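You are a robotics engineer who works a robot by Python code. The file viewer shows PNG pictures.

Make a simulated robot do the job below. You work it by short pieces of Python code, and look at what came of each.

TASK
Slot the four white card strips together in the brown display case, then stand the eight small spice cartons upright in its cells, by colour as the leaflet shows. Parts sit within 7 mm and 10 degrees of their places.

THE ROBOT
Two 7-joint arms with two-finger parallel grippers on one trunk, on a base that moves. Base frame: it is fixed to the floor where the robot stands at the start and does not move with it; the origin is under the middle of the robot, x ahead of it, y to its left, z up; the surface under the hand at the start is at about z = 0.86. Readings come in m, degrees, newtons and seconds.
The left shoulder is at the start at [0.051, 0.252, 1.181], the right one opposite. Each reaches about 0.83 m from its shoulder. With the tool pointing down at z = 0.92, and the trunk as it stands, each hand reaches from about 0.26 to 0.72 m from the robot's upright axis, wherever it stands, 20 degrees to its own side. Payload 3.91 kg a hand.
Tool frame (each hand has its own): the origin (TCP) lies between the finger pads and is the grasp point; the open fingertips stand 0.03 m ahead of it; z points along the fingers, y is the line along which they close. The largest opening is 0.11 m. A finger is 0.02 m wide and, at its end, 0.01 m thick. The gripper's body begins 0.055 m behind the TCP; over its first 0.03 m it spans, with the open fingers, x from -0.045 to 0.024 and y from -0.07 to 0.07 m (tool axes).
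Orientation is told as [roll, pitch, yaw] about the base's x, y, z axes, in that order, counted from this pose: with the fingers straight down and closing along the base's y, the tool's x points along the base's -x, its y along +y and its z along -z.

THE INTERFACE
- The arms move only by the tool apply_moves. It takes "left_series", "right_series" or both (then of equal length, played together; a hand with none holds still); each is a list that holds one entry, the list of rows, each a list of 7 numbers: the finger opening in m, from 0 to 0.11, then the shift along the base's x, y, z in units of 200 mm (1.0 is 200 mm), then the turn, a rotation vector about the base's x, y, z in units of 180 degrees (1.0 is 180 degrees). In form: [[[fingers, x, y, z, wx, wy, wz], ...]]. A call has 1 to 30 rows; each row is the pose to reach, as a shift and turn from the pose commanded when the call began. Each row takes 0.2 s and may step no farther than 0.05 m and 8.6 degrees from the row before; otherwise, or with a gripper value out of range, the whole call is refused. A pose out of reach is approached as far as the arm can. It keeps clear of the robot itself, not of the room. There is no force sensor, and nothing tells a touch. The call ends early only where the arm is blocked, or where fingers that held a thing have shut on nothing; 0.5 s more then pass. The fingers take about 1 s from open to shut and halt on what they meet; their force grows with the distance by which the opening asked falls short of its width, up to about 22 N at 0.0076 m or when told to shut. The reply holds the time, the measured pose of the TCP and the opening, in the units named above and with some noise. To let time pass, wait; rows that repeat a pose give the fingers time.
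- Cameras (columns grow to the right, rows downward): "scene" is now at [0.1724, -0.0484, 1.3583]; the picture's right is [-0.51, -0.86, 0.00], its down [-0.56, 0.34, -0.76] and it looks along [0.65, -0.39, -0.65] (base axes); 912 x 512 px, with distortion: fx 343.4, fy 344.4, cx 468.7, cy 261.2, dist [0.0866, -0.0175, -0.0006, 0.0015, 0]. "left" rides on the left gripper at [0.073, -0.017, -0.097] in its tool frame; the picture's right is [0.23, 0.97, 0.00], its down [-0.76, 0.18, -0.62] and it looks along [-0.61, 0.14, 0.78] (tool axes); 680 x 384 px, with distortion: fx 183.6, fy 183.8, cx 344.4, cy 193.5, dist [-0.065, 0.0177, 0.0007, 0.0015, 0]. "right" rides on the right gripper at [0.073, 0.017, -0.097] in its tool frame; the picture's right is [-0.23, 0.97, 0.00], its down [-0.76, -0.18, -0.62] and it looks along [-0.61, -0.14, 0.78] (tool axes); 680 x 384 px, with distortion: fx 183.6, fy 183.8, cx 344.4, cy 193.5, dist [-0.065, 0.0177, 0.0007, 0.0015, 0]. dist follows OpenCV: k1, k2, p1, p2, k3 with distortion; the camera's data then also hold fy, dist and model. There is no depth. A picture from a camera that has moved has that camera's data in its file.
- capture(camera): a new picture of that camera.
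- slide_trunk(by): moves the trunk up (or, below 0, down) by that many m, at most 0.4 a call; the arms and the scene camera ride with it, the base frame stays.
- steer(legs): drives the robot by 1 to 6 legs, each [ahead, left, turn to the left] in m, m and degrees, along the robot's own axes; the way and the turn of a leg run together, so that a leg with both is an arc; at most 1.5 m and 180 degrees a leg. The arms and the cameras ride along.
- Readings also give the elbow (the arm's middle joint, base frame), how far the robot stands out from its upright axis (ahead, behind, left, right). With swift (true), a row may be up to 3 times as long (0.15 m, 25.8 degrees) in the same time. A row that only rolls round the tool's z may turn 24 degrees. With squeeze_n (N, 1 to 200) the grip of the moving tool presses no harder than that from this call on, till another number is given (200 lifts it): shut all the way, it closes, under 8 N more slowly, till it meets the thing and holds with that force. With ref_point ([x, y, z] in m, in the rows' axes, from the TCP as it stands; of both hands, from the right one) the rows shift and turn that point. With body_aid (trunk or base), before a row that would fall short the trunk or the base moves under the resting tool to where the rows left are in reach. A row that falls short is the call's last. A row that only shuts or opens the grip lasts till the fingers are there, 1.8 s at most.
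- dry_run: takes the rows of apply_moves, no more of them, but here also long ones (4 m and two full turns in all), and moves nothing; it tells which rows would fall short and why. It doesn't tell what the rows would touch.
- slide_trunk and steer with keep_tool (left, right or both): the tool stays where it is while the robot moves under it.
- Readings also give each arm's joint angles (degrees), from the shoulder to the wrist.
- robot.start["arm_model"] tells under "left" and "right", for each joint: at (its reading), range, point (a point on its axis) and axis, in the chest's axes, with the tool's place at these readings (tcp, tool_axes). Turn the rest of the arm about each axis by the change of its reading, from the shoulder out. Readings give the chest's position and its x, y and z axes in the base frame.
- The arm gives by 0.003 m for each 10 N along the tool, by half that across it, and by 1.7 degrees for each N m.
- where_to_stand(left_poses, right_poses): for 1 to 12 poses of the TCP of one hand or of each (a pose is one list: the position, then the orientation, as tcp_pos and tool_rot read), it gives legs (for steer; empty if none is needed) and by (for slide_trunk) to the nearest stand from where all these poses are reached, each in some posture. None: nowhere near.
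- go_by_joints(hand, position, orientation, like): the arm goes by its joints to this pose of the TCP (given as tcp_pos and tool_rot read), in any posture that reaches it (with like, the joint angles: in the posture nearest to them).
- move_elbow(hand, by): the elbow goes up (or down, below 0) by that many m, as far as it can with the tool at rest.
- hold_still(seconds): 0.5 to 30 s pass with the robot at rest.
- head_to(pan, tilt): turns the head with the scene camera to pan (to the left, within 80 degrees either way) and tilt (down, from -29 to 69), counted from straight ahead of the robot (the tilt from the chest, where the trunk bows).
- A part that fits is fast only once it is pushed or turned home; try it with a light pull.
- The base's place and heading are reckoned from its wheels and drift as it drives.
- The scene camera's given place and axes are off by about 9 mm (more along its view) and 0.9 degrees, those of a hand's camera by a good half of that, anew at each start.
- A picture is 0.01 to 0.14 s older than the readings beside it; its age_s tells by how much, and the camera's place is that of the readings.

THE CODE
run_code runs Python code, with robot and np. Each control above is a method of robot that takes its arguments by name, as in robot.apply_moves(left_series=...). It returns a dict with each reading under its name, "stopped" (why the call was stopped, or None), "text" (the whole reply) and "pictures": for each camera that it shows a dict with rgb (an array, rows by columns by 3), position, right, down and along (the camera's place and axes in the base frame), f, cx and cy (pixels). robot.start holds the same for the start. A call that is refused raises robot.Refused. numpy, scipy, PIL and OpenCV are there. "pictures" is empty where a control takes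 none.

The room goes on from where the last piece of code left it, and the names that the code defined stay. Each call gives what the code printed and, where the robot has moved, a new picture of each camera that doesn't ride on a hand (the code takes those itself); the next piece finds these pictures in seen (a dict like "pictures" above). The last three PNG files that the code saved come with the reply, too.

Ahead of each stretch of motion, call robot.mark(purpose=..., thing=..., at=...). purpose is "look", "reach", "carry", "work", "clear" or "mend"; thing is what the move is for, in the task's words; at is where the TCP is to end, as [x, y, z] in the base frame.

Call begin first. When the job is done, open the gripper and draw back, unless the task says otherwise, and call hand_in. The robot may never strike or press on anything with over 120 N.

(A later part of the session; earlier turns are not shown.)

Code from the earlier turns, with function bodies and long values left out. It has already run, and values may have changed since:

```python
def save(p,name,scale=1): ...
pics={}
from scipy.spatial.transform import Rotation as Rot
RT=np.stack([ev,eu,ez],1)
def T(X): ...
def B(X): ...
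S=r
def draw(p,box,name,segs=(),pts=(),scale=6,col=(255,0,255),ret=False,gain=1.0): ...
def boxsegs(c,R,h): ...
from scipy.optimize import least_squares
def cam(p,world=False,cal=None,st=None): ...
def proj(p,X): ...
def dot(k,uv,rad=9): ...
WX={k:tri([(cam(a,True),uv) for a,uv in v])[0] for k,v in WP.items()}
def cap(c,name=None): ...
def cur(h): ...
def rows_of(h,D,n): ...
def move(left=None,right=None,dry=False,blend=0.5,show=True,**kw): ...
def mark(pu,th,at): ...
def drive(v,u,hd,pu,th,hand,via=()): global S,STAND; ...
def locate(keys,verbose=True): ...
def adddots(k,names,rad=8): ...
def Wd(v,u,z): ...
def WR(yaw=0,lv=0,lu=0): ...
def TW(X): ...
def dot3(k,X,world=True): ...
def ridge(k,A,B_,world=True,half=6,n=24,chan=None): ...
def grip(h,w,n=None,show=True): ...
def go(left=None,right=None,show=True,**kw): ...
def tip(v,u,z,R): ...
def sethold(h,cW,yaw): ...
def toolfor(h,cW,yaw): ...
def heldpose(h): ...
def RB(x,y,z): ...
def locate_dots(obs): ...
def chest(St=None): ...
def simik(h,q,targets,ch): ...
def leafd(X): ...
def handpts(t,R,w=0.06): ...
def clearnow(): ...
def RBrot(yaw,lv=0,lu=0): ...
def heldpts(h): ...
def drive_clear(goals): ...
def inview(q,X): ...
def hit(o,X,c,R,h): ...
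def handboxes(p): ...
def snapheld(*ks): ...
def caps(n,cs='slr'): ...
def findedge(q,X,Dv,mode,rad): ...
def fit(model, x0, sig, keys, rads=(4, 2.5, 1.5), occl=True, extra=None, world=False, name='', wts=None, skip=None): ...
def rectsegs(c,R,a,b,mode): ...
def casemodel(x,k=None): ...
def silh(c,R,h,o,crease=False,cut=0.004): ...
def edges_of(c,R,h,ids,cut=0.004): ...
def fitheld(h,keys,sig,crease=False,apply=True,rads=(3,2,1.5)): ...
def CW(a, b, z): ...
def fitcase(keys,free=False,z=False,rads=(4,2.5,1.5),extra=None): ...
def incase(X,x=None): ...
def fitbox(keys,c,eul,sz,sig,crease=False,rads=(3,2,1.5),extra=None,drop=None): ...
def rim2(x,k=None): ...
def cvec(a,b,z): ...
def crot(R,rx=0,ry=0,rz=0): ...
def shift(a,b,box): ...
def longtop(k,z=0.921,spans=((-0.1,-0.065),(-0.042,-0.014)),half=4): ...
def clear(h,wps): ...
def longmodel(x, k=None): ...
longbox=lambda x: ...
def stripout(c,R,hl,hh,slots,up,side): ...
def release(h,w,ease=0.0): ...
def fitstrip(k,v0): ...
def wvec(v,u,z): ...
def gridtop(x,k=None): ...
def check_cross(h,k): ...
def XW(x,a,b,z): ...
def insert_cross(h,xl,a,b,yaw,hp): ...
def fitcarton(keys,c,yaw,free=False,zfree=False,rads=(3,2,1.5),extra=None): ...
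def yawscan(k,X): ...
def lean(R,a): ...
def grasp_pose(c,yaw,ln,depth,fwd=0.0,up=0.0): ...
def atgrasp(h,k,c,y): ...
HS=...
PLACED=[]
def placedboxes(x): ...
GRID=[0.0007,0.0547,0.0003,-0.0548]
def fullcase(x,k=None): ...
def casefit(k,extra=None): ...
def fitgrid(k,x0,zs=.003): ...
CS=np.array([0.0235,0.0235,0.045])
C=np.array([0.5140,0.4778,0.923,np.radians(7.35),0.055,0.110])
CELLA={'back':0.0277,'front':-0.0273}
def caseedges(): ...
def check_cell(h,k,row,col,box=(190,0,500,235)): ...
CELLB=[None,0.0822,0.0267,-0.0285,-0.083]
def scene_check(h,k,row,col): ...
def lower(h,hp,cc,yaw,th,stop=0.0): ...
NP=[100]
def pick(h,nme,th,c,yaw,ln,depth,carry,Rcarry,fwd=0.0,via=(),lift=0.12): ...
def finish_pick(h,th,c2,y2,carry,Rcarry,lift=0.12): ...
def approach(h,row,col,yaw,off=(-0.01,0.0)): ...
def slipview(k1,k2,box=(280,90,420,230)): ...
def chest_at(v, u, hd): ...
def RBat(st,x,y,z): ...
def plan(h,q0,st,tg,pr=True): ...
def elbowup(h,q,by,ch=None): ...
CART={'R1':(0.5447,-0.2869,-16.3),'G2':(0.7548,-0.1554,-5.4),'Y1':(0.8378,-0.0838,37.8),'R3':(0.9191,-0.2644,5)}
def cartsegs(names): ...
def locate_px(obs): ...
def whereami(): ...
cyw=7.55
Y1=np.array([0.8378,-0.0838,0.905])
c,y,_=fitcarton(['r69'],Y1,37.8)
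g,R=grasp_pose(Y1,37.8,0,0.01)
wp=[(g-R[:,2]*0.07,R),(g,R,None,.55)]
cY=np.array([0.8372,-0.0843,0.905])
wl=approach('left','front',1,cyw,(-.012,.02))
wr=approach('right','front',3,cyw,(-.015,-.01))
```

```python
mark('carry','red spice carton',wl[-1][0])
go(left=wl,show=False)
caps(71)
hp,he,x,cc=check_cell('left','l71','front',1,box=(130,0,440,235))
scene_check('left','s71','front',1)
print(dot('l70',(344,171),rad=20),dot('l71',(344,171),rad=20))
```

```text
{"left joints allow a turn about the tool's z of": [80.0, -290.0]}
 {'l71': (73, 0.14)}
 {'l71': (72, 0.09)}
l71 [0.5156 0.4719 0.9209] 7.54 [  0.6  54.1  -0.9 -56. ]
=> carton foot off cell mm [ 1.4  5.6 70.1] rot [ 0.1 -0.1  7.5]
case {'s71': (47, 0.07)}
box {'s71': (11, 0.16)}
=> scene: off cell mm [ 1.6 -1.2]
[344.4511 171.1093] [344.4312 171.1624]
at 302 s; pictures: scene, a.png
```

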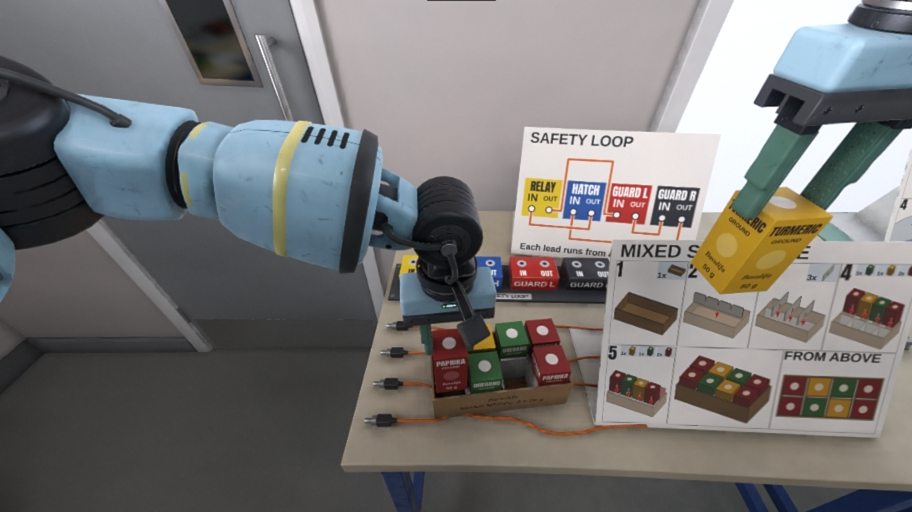

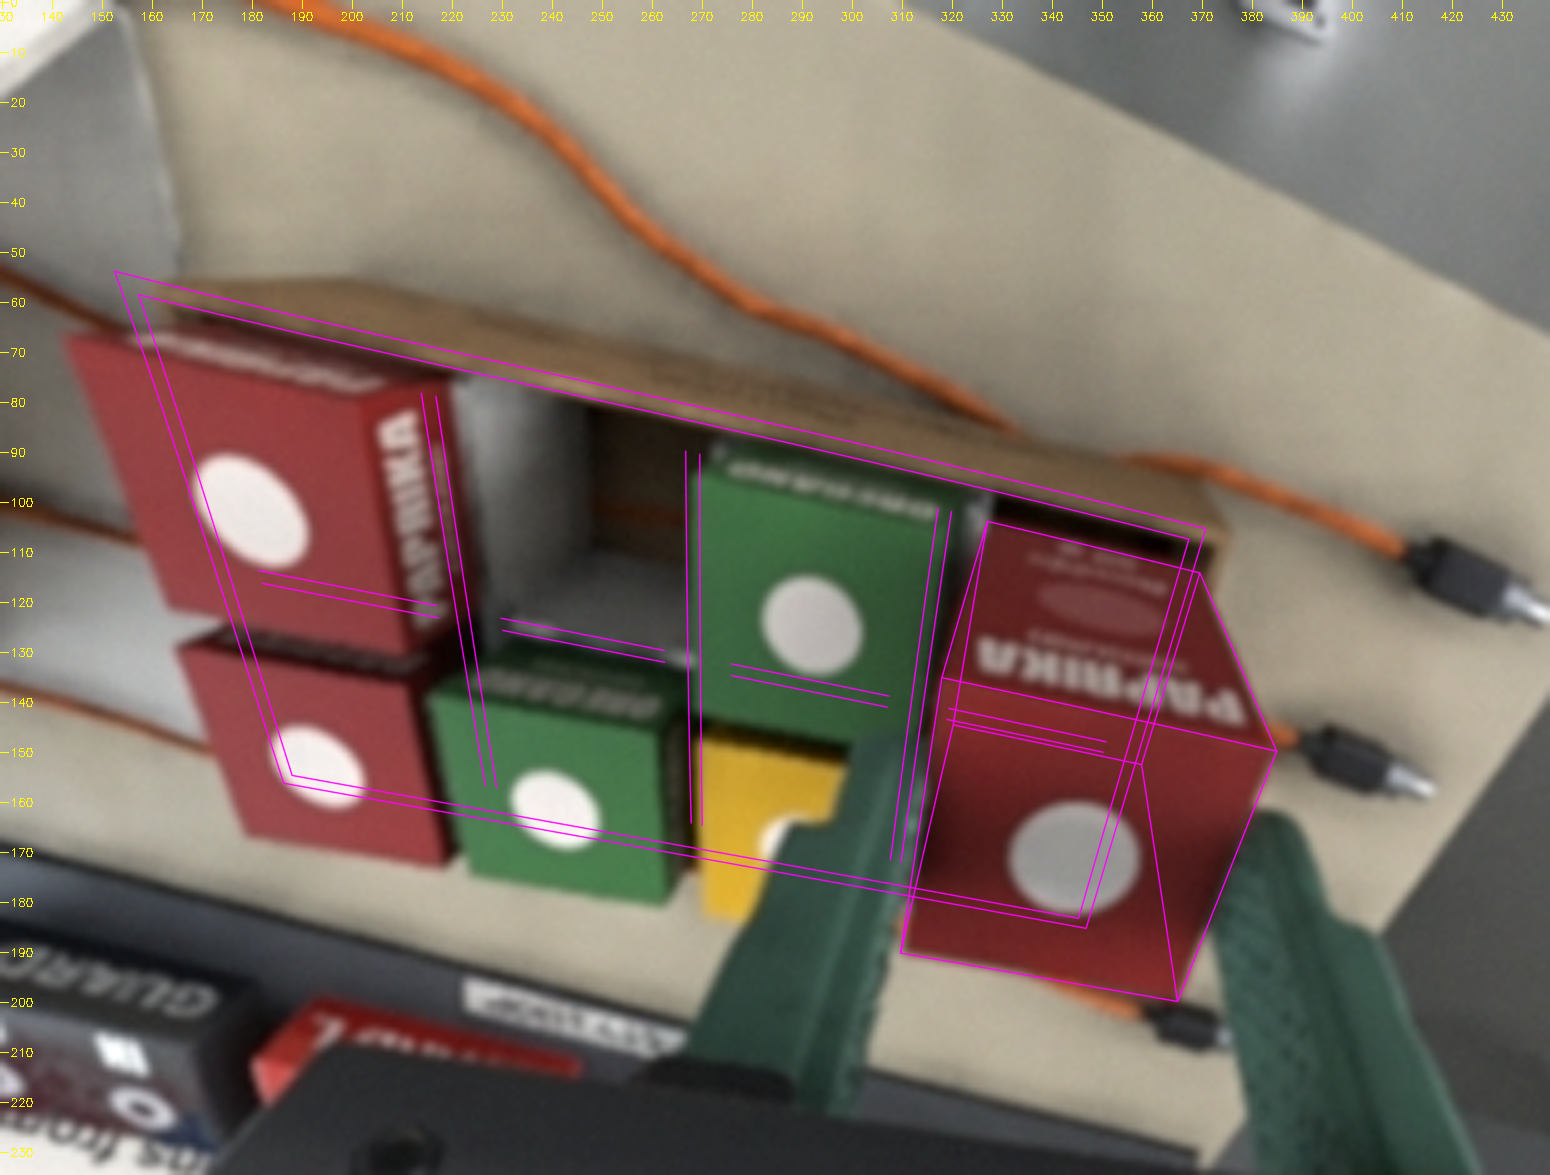

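```python
print(PLACED)
def dots_in_case(k,x,idx):
    o={}
    for i in idx:
        a,b=PLACED[i];X=B(XW(x,a,b,x[2]+0.030))
        uv,X,d=dot3(k,X);uv,X,d=dot3(k,X);o[i]=(incase(T(X),x)[:2]*1000).round(1),round(d,1)
    print(k,{i:(list(map(float,v[0])),float(v[1])) for i,v in o.items()});return o
P0=list(PLACED)
def cf(k,n):
    PLACED[:]=P0[:n]
    try:
        if k[0]=='s': x=fitcase([k],extra=placedboxes)
        else: x=casefit(k,placedboxes);x=fitgrid(k,x,.0002)
    finally: PLACED[:]=P0
    return x
dots_in_case('l60',cf('l60',4),[2,3]);dots_in_case('l61',cf('l61',4),[1,2,4]);dots_in_case('r63',cf('r63',5),[0,1,3,4]);dots_in_case('r64',cf('r64',5),[1,2,4,5])
dots_in_case('s65',cf('s65',6),range(6));dots_in_case('s70',cf('s70',6),range(6));dots_in_case('s62',cf('s62',5),range(5))
xx=np.r_[0.5156,0.4784,0.9215,np.radians(7.55),GRID];dots_in_case('l71',xx,[2,3,4,5])
```

```text
[(0.0277, 0.0823), (0.028, 0.0272), (0.0285, -0.082), (0.0285, -0.029), (-0.027, 0.027), (-0.0268, -0.0818)]
 {'l60': (157, 0.18)}
 {'l60': (159, 0.18)}
l60 [0.5156 0.4801 0.922 ] 7.59 [  0.3  54.3  -1.3 -55.9]
l60 {2: ([28.7, -82.8], 19.2), 3: ([28.8, -29.4], 19.2)}
 {'l61': (152, 0.18)}
 {'l61': (153, 0.18)}
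l61 [0.5153 0.4794 0.9234] 7.59 [  0.2  54.3  -1.4 -55.9]
l61 {1: ([28.1, 27.6], 19.0), 2: ([28.5, -82.9], 19.3), 4: ([-25.8, 26.7], 19.0)}
 {'r63': (125, 0.15)}
 {'r63': (123, 0.14)}
r63 [0.5155 0.4768 0.924 ] 7.63 [  0.5  54.3  -0.9 -55.4]
r63 {0: ([26.3, 82.2], 19.3), 1: ([28.2, 28.0], 19.0), 3: ([29.0, -29.5], 19.1), 4: ([-26.2, 27.3], 19.2)}
 {'r64': (112, 0.09)}
 {'r64': (115, 0.1)}
r64 [0.5154 0.4779 0.9231] 7.58 [  0.3  54.3  -0.8 -55.3]
r64 {1: ([27.7, 27.8], 18.8), 2: ([28.5, -82.7], 19.5), 4: ([-26.4, 27.2], 19.2), 5: ([-25.3, -81.7], 19.0)}
case {'s65': (60, 0.13)}
s65 {0: ([26.6, 82.1], 19.1), 1: ([28.3, 27.8], 18.6), 2: ([29.0, -82.9], 19.0), 3: ([29.2, -29.5], 19.0), 4: ([-26.1, 26.8], 19.2), 5: ([-26.3, -81.4], 19.0)}
case {'s70': (57, 0.14)}
s70 {0: ([26.6, 82.2], 19.0), 1: ([28.4, 27.9], 18.8), 2: ([29.0, -82.8], 19.1), 3: ([29.1, -29.4], 19.1), 4: ([-26.1, 27.0], 19.2), 5: ([-26.3, -81.2], 19.0)}
case {'s62': (69, 0.08)}
s62 {0: ([26.6, 82.3], 18.9), 1: ([28.4, 27.9], 18.6), 2: ([29.0, -82.7], 19.1), 3: ([29.0, -29.3], 19.0), 4: ([-26.2, 27.0], 19.1)}
l71 {2: ([28.1, -83.3], 19.2), 3: ([28.2, -29.6], 19.3), 4: ([-27.4, 26.8], 19.2), 5: ([-27.4, -81.7], 19.2)}
at 302 s; pictures: none, as the robot has not moved
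```

```python
PLACED[:]=[(.0265,.0822),(.0282,.0278),(.0287,-.0828),(.029,-.0294),(-.0262,.027),(-.0263,-.0814)]
def check_dots(h,k,row,col,idx,box):
    q=cam(k,True);D=[]
    for i in idx:
        uv,X,d=dot3(k,B(XW(C,*PLACED[i],0.953)));uv,X,d=dot3(k,X)
        if 18<d<20.3: D.append((i,uv))
        else: print('skip',i,d)
    f=lambda x:np.concatenate([proj(q,B(XW(x,*PLACED[i],x[2]+.030)))[0]-uv for i,uv in D]+[[(x[2]-.923)*50]])
    o=least_squares(f,C[:4],x_scale=.001);x=np.r_[o.x,GRID];print('case',x[:3],np.degrees(x[3]).round(2),'rms',np.sqrt((o.fun**2).mean()).round(2),len(D))
    hp,he=heldpose(h);ca,cb=CELLA[row],CELLB[col]
    Rr=Rot.from_euler('xyz',he,degrees=True).as_matrix()
    d=(incase(hp-Rr[:,2]*0.045,x)-[ca,cb,x[2]-0.060])*1000
    t,R=cur(h)
    print('=> carton foot off cell mm',d.round(1),'rot',he.round(1),'fingertips over tops mm',((t+R[:,2]*.03)[2]-x[2]-.03)*1000)
    sg=[s[:2] for s in fullcase(x)]+boxsegs(B(hp),RT@Rr,CS)
    draw(cam(k,True),box,'a.png',sg,scale=5,gain=1.3)
    return hp,he,x,XW(x,ca,cb,x[2]-0.015)
hp,he,x,cc=check_dots('left','l71','front',1,[2,3,4,5],(130,0,440,235))
```

```text
case [0.5142 0.4783 0.9222] 7.65 rms 0.09 4
=> carton foot off cell mm [ 2.1 -1.  68.8] rot [ 0.1 -0.1  7.5] fingertips over tops mm 60.12272063577587
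at 302 s; pictures: a.png
```

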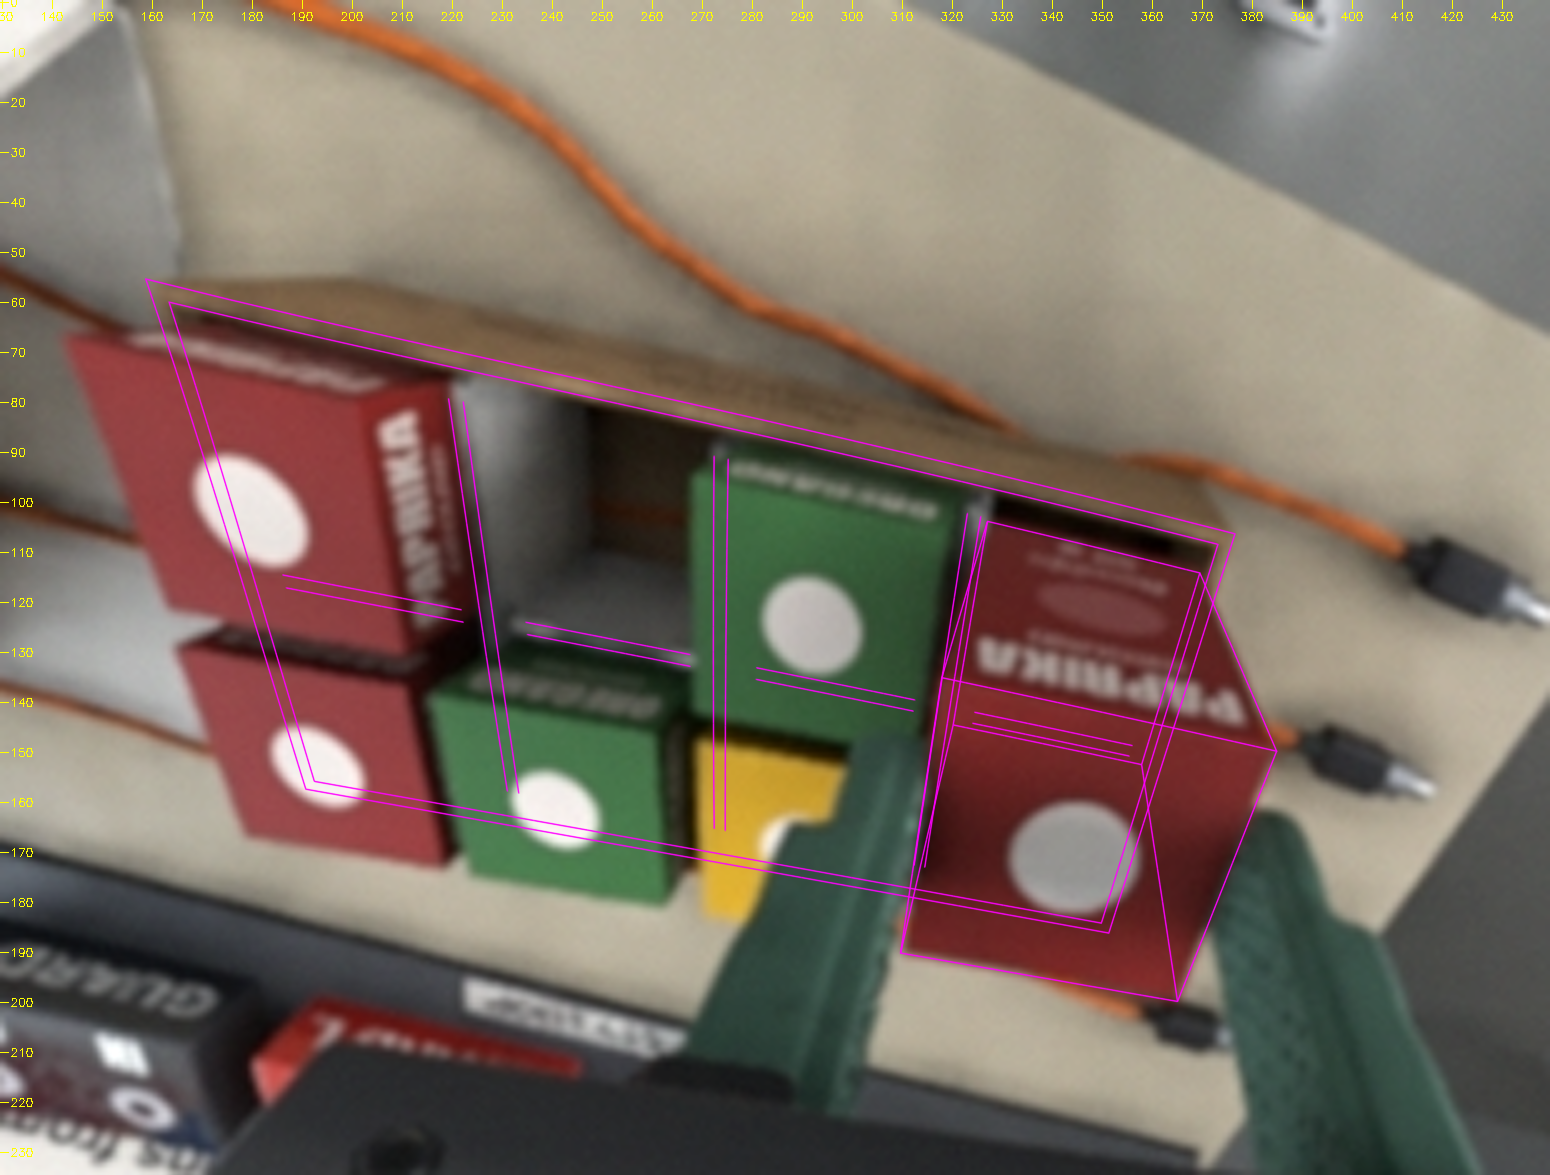

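```python
lower('left',hp,cc+np.array([-0.0004,0,0]),cyw+0.1,'red spice carton',stop=0.0100)
caps(72)
hp,he,x,cc=check_dots('left','l72','front',1,[2,3,5],(100,0,410,235))
print(dot('l71',(344,171),rad=20),dot('l72',(344,171),rad=20))
```

```text
{"left joints allow a turn about the tool's z of": [80.0, -280.0]}
err [-0.997   1.0721  0.6996]
case [0.5145 0.4791 0.9232] 7.66 rms 0.08 3
=> carton foot off cell mm [-1.3  0.5  9.7] rot [-0.  -0.1  7.5] fingertips over tops mm 0.9838831926215763
[344.4312 171.1624] [344.4473 171.131 ]
at 304 s; pictures: scene, a.png
```

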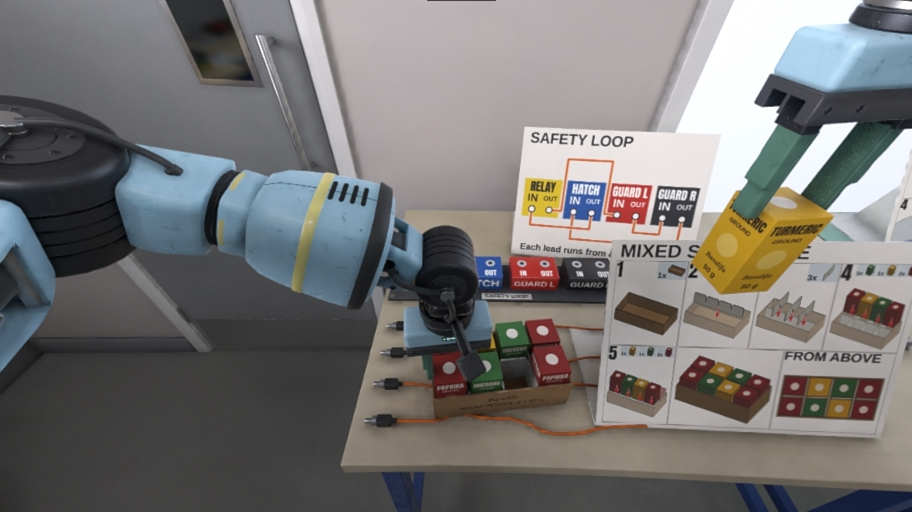

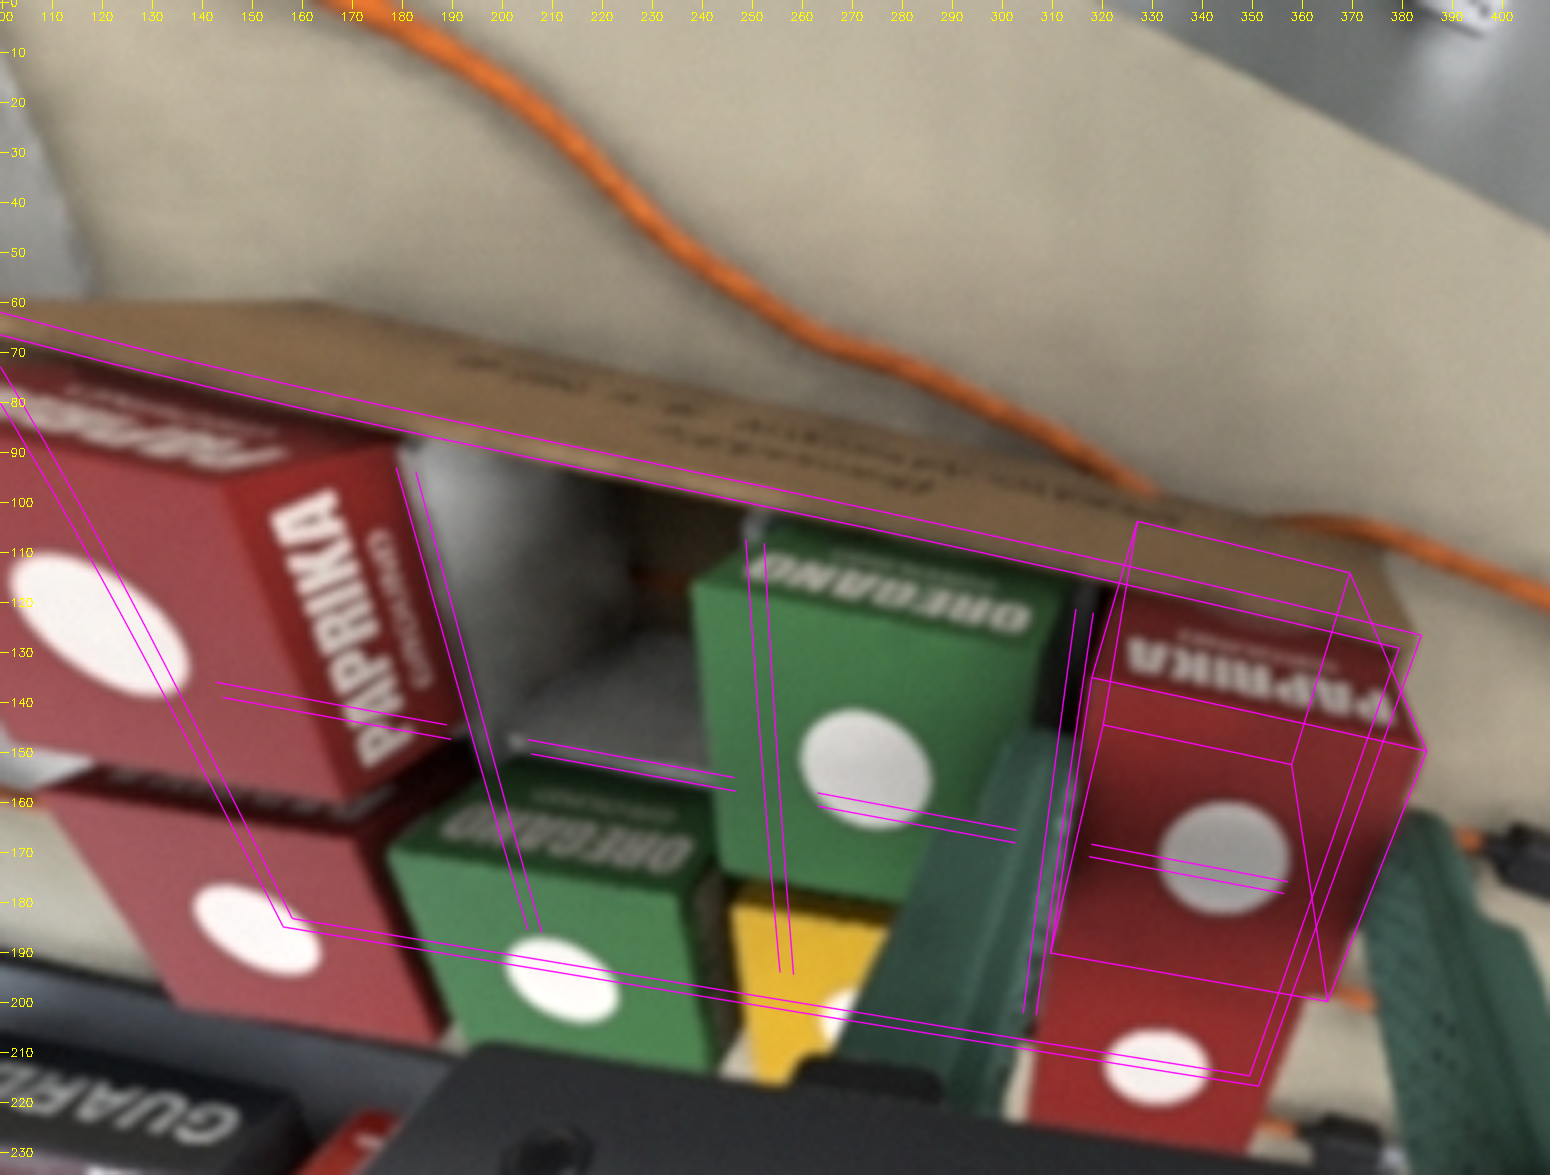

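```python
pe=RB(0.33,0.25,1.15)
mark('clear','red spice carton',pe)
release('left',0.053,0.0);PLACED.append((-0.0283,0.0825))
t,R=cur('left')
go(left=[(t+[0,0,0.03],R,0.053),(t+[0,0,0.08]+wvec(-0.01,0.04,0),R,0.07),(pe,R,0.09)],show=False)
caps(73)
x=fitcase(['s73'],extra=placedboxes);print(x);dots_in_case('s73',x,range(7))
wr=approach('right','front',3,cyw,(-.015,-.01));print(clear('right',wr),move(None,wr,dry=True))
```

```text
released 0.053 None
{"left joints allow a turn about the tool's z of": [70.0, -280.0]}
!! off left [ 0.0027 -0.0008 -0.0016]
case {'s73': (65, 0.21)}
[0.5144 0.481  0.923  0.1367 0.055  0.11  ]
s73 {0: ([27.2, 79.5], 19.1), 1: ([28.7, 25.1], 18.7), 2: ([29.0, -85.5], 19.0), 3: ([29.3, -32.1], 19.0), 4: ([-25.8, 23.7], 19.2), 5: ([-26.5, -83.7], 19.0), 6: ([-27.8, 80.7], 19.2)}
right leaflet clearance arm 0.116 (end 0.116) hand 0.055 (end 0.075) q [ 114.   24. -113.  105.  101.  -71.   68.] elbow [0.3948 0.1702 1.3281]
12 rows: every row is in reach
0.055160786936549494 True
at 308 s; pictures: scene
```

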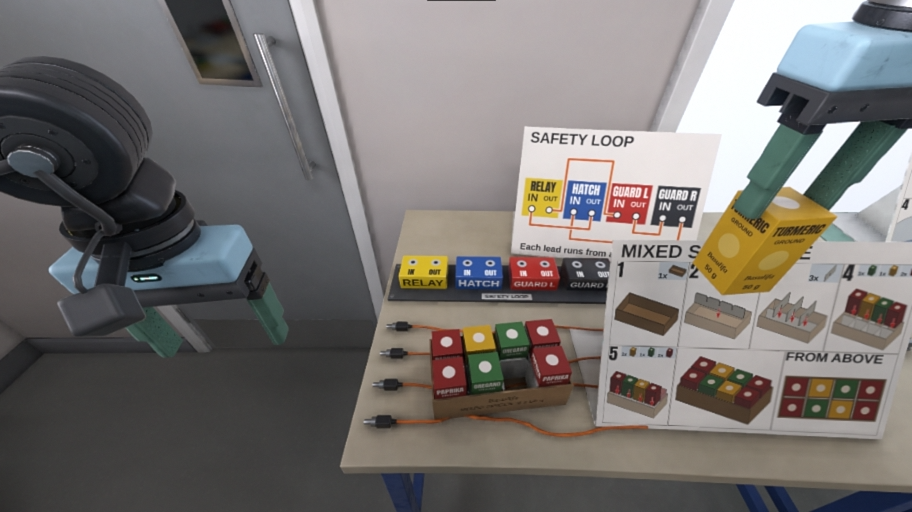

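```python
PLACED[6]=(-0.0283,0.0834)
mark('carry','yellow spice carton',wr[-1][0])
go(right=wr,show=False)
caps(74);clearnow()
hp,he,x,cc=check_dots('right','r74','front',3,[0,4,5,6],(210,0,520,235))
dots_in_case('r74',x,[0,4,5,6])
scene_check('right','s74','front',3)
print(dot('r70',(344,168),rad=20),dot('r74',(344,168),rad=20))
```

```text
{"right joints allow a turn about the tool's z of": [120.0, -240.0]}
left now arm 0.473 hand 0.430
right now arm 0.116 hand 0.075
case [0.5148 0.4776 0.9233] 7.58 rms 0.17 4
=> carton foot off cell mm [ 1.6  0.3 68.2] rot [-0.1 -0.2  7.6] fingertips over tops mm 59.549133699106
r74 {0: ([26.4, 82.4], 19.1), 4: ([-26.0, 26.6], 19.1), 5: ([-26.5, -81.2], 18.8), 6: ([-28.3, 83.5], 19.2)}
case {'s74': (65, 0.22)}
box {'s74': (25, 0.09)}
=> scene: off cell mm [ 0.8 -2.8]
[343.3534 168.2021] [343.3615 168.2632]
at 311 s; pictures: scene, a.png
```

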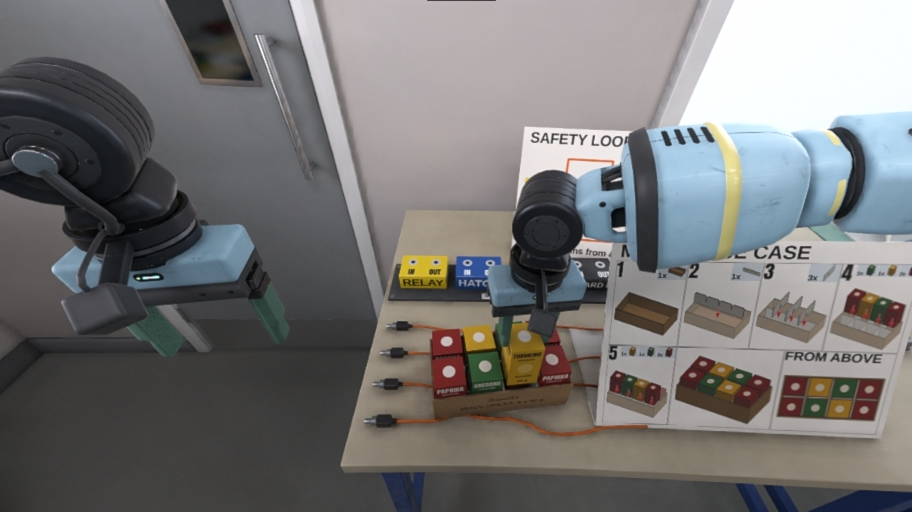

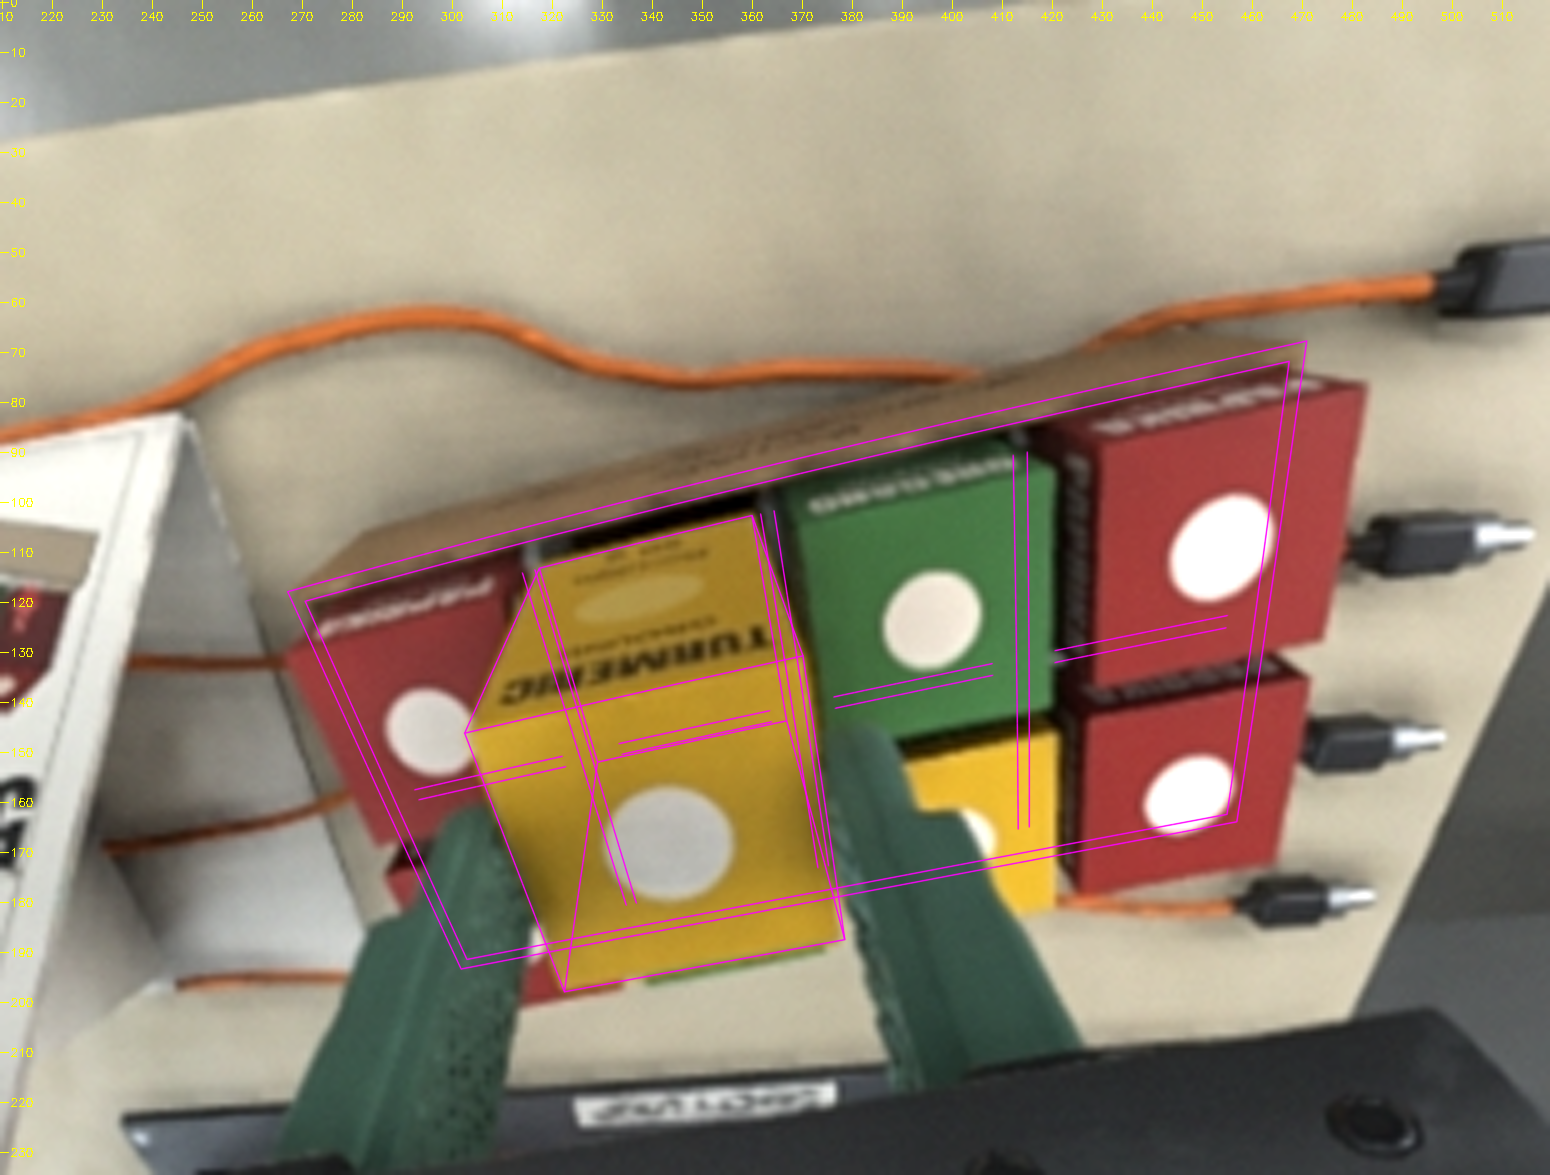

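```python
PLACED[4]=(-0.026,0.0265)
lower('right',hp,cc+np.array([-0.0001,0,0]),cyw,'yellow spice carton',stop=0.0106)
caps(75)
hp,he,x,cc=check_dots('right','r75','front',3,[0,4,6],(230,0,540,235))
print(dot('r74',(344,168),rad=20),dot('r75',(344,168),rad=20))
```

```text
{"right joints allow a turn about the tool's z of": [100.0, -240.0]}
err [-0.4238  0.3324 -1.2514]
case [0.5143 0.4777 0.9227] 7.49 rms 0.03 3
=> carton foot off cell mm [-0.2 -0.1  9.9] rot [-0.1  0.2  7.5] fingertips over tops mm 1.2106166881109826
[343.3615 168.2632] [343.3568 168.2206]
at 313 s; pictures: scene, a.png
```

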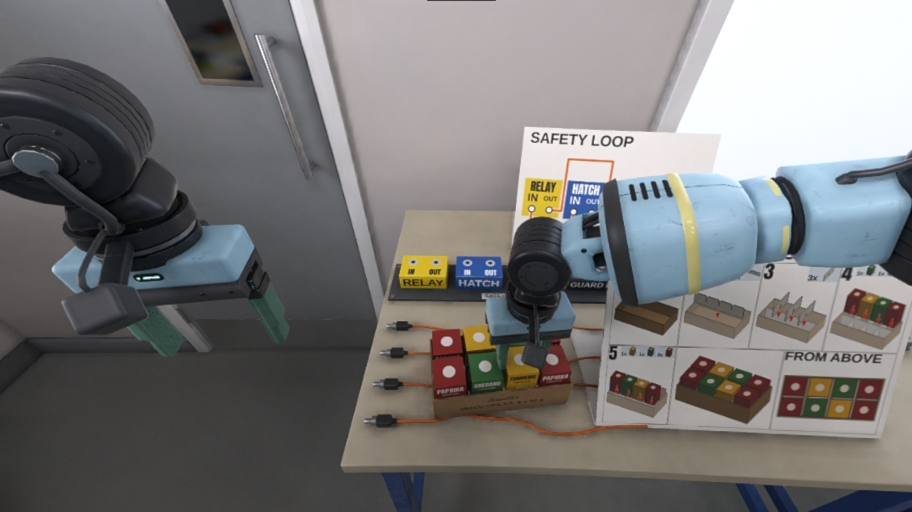

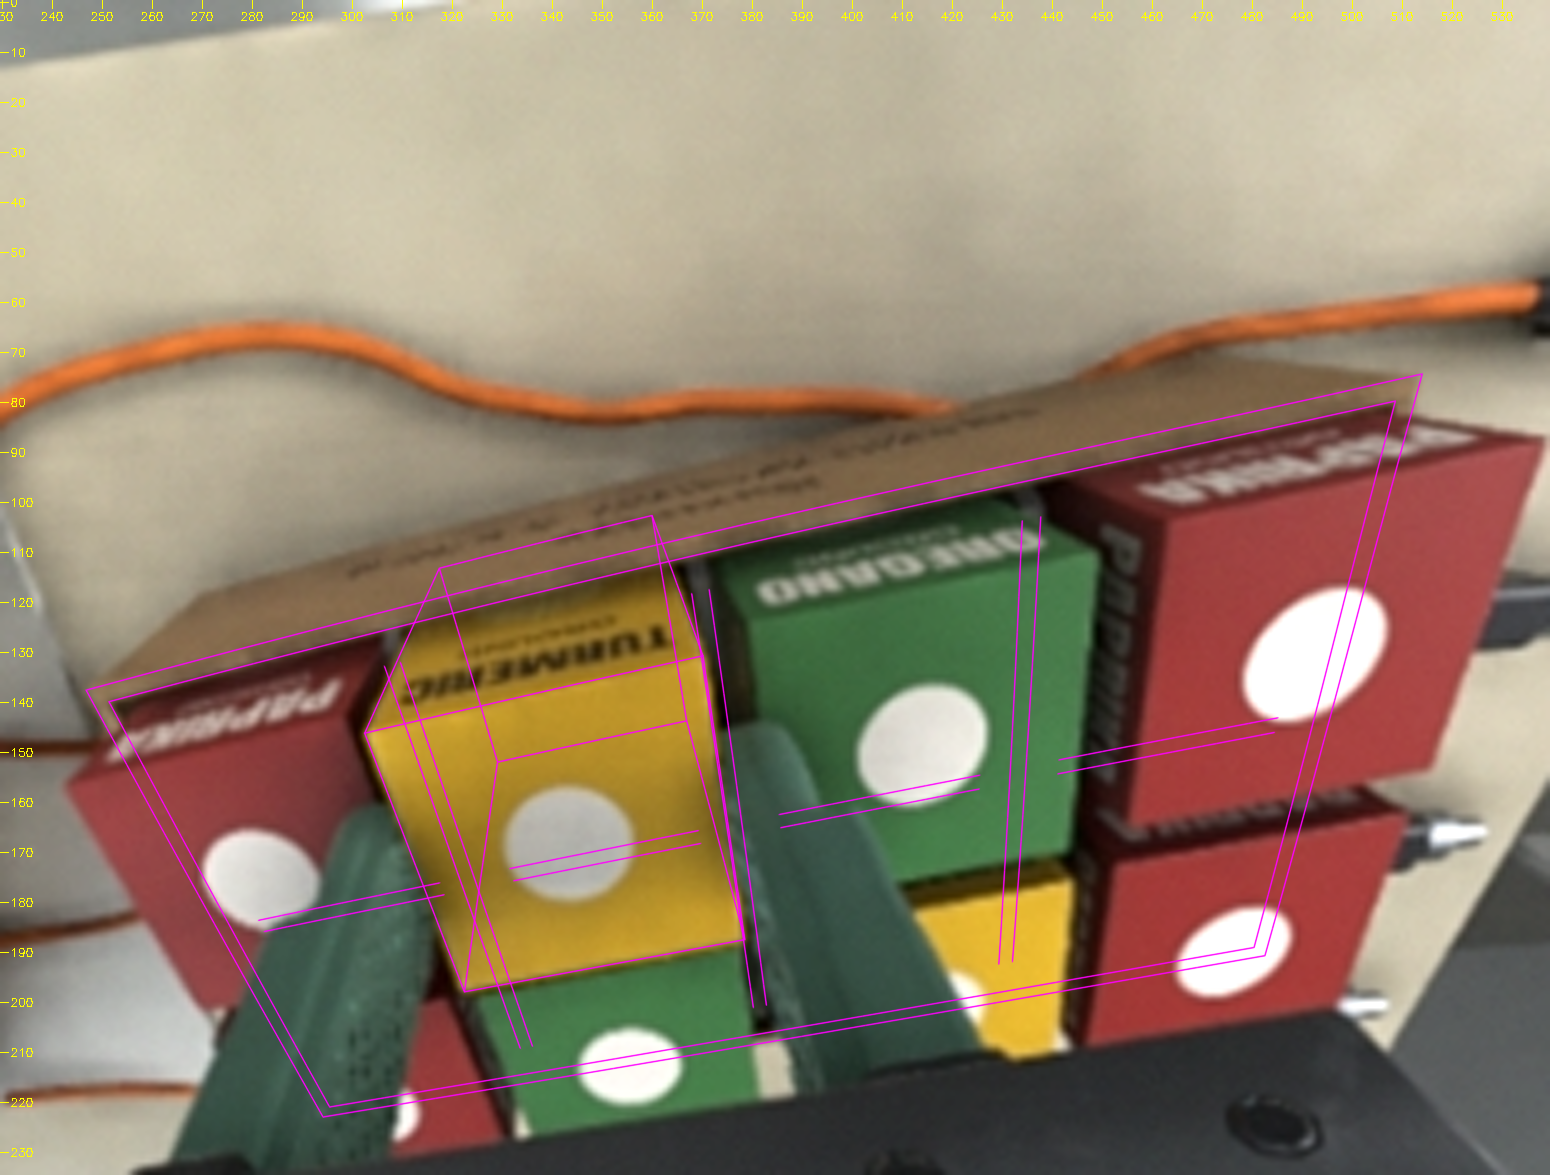

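```python
pe=RB(0.33,-0.25,1.17)
mark('clear','yellow spice carton',pe)
release('right',0.052,0.0);PLACED.append((-0.0275,-0.0286))
caps(76)
t,R=cur('right')
wr=[(t+[0,0,0.03],R,0.052),(t+[0,0,0.08]+wvec(-0.03,-0.01,0),R,0.07),(pe,R,0.09)]
assert clear('right',wr)>0.04
go(right=wr,show=False)
caps(77)
names=['back1 R','back2 Y','back4 R','back3 G','front2 G','front4 R','front1 R','front3 Y']
nom=[(27.5,82.5),(27.5,27.5),(27.5,-82.5),(27.5,-27.5),(-27.5,27.5),(-27.5,-82.5),(-27.5,82.5),(-27.5,-27.5)]
for i,n in enumerate(names):
    A_=np.zeros((3,3));b_=np.zeros(3);used=[]
    for k in ['s77','l77','r77','r76']:
        try:
            uv,X,d=dot3(k,B(XW(C,*PLACED[i],0.953)));uv,X,d=dot3(k,X)
        except Exception: continue
        if not 18.2<d<20: continue
        p=cam(k,True)['position'];dd=(X-p)/np.linalg.norm(X-p);M=np.eye(3)-np.outer(dd,dd);A_+=M;b_+=M@p;used.append(k)
        if k=='s77': Xs=X
    X=np.linalg.solve(A_,b_) if len(used)>1 else Xs
    print(n,used,'off mm',(incase(T(X))*1000-[*nom[i],953]).round(1))
draw(cam('s77',True),(400,300,900,450),'a.png',[],scale=3)
save(pics['r77']['rgb'],'b.png',2);save(pics['l77']['rgb'],'c.png',2)
```

```text
released 0.0521 None
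right leaflet clearance arm 0.091 (end 0.231) hand 0.072 (end 0.150) q [ 134.   58. -110.  127.  111.  -88.   58.] elbow [0.2564 0.0138 1.3623]
{"right joints allow a turn about the tool's z of": [120.0, -230.0]}
back1 R ['s77', 'l77', 'r77', 'r76'] off mm [-0.5 -0.1 -1.1]
back2 Y ['s77', 'l77', 'r77'] off mm [ 1.5  0.3 -1.2]
back4 R ['s77', 'l77'] off mm [ 2.1  0.2 -0.2]
back3 G ['s77', 'l77', 'r76'] off mm [ 2.3 -2.  -1.1]
front2 G ['s77', 'l77', 'r77', 'r76'] off mm [ 1.8  0.8 -1. ]
front4 R ['s77', 'l77'] off mm [ 2.   1.1 -0.4]
front1 R ['s77', 'l77', 'r77', 'r76'] off mm [-0.6  0.8 -0.9]
front3 Y ['s77', 'l77', 'r77', 'r76'] off mm [ 0.8 -1.4 -1.1]
at 316 s; pictures: scene, a.png, b.png, c.png
```

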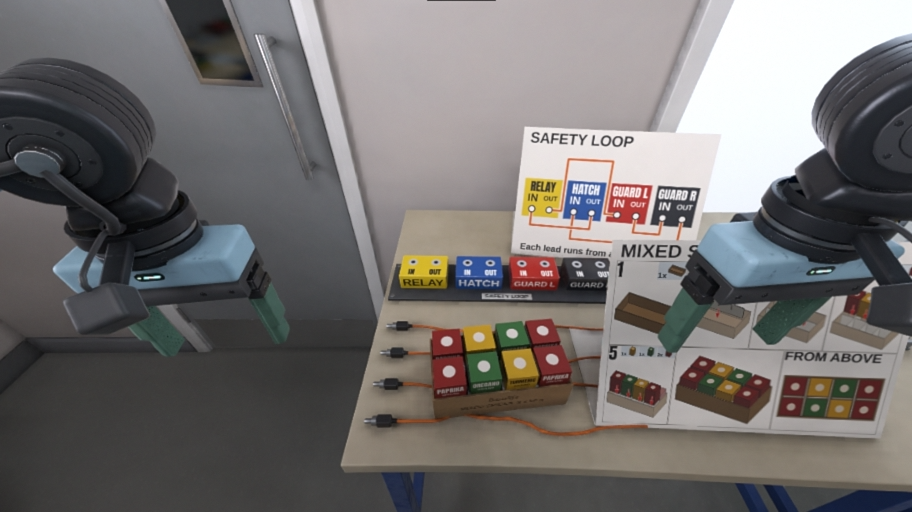

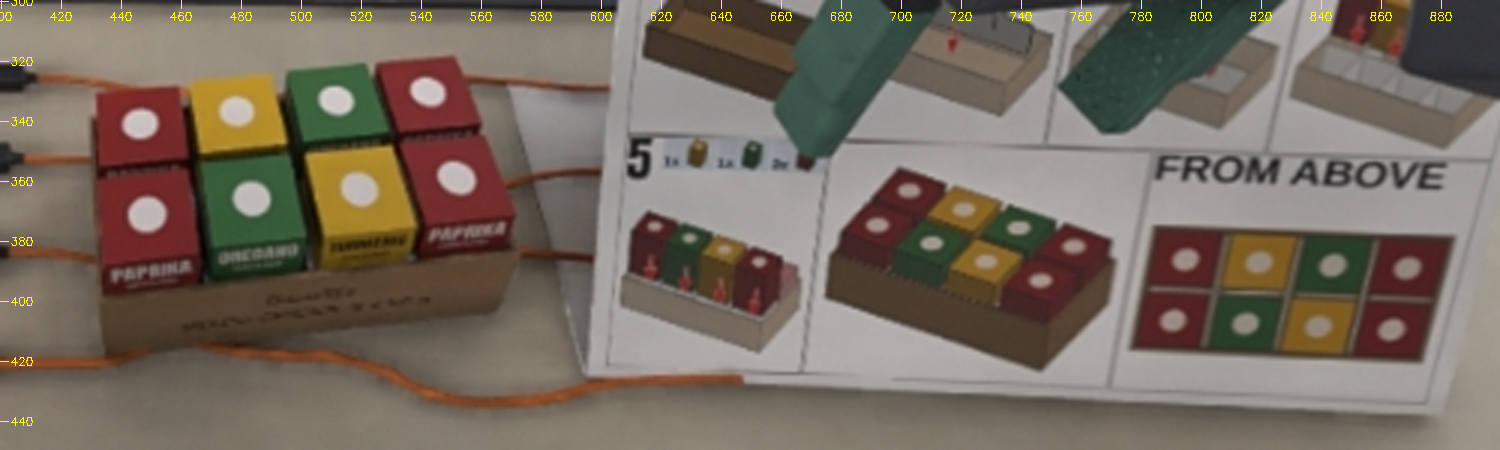

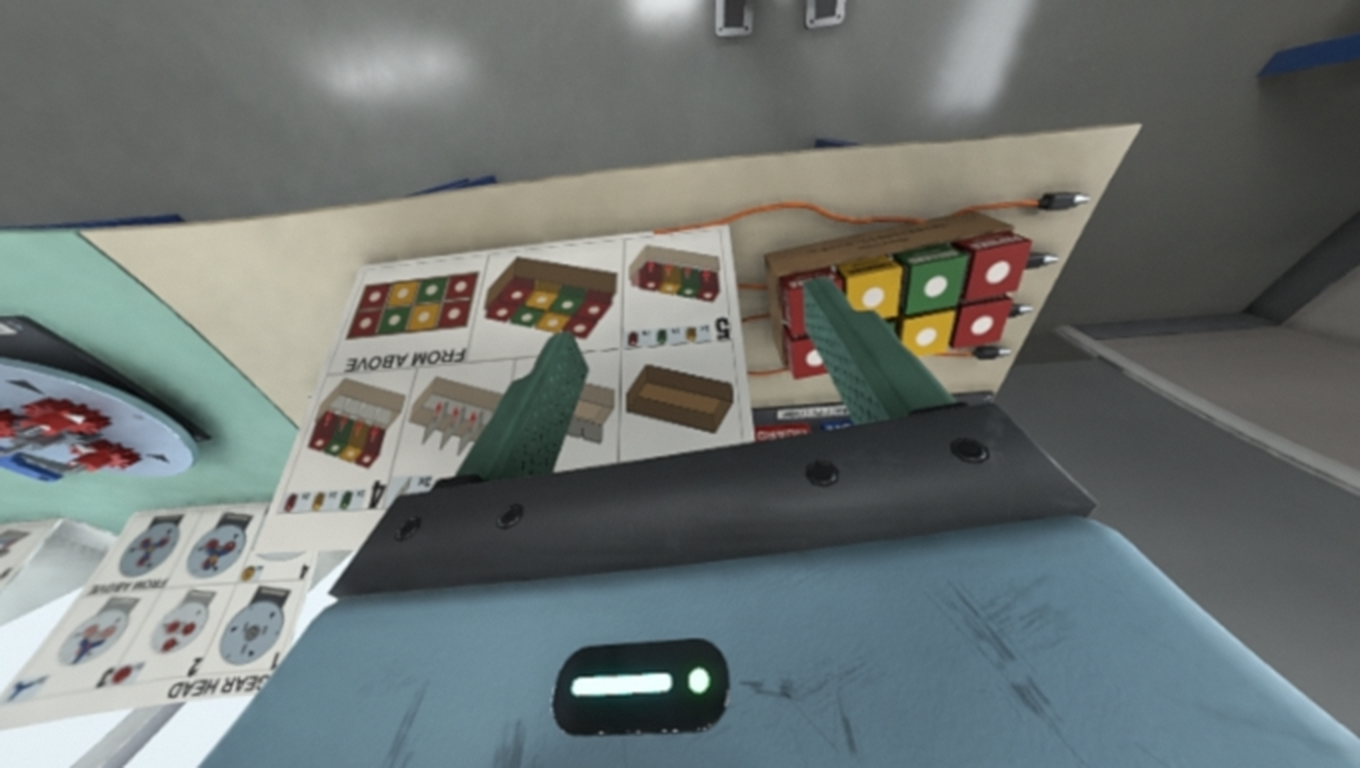

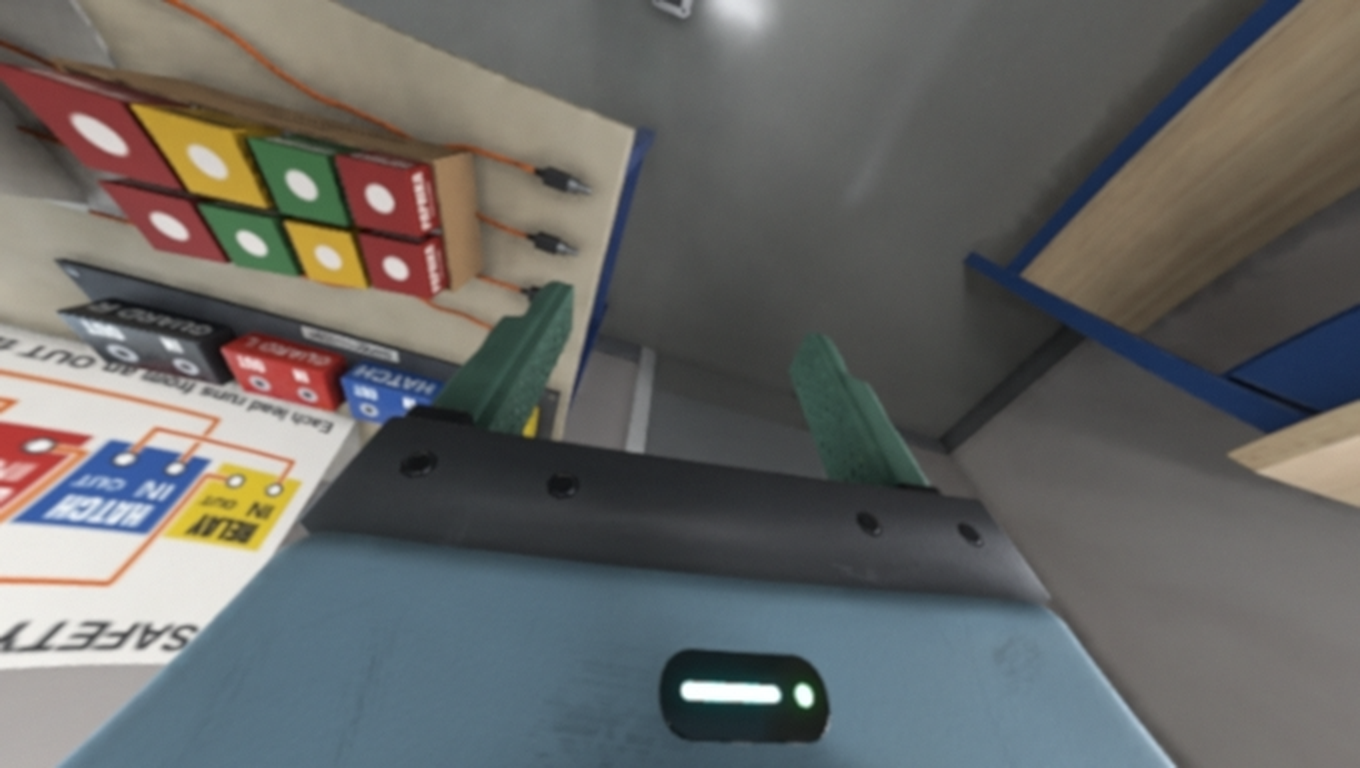

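Request:
hand_in()

```text
Handed in.
```

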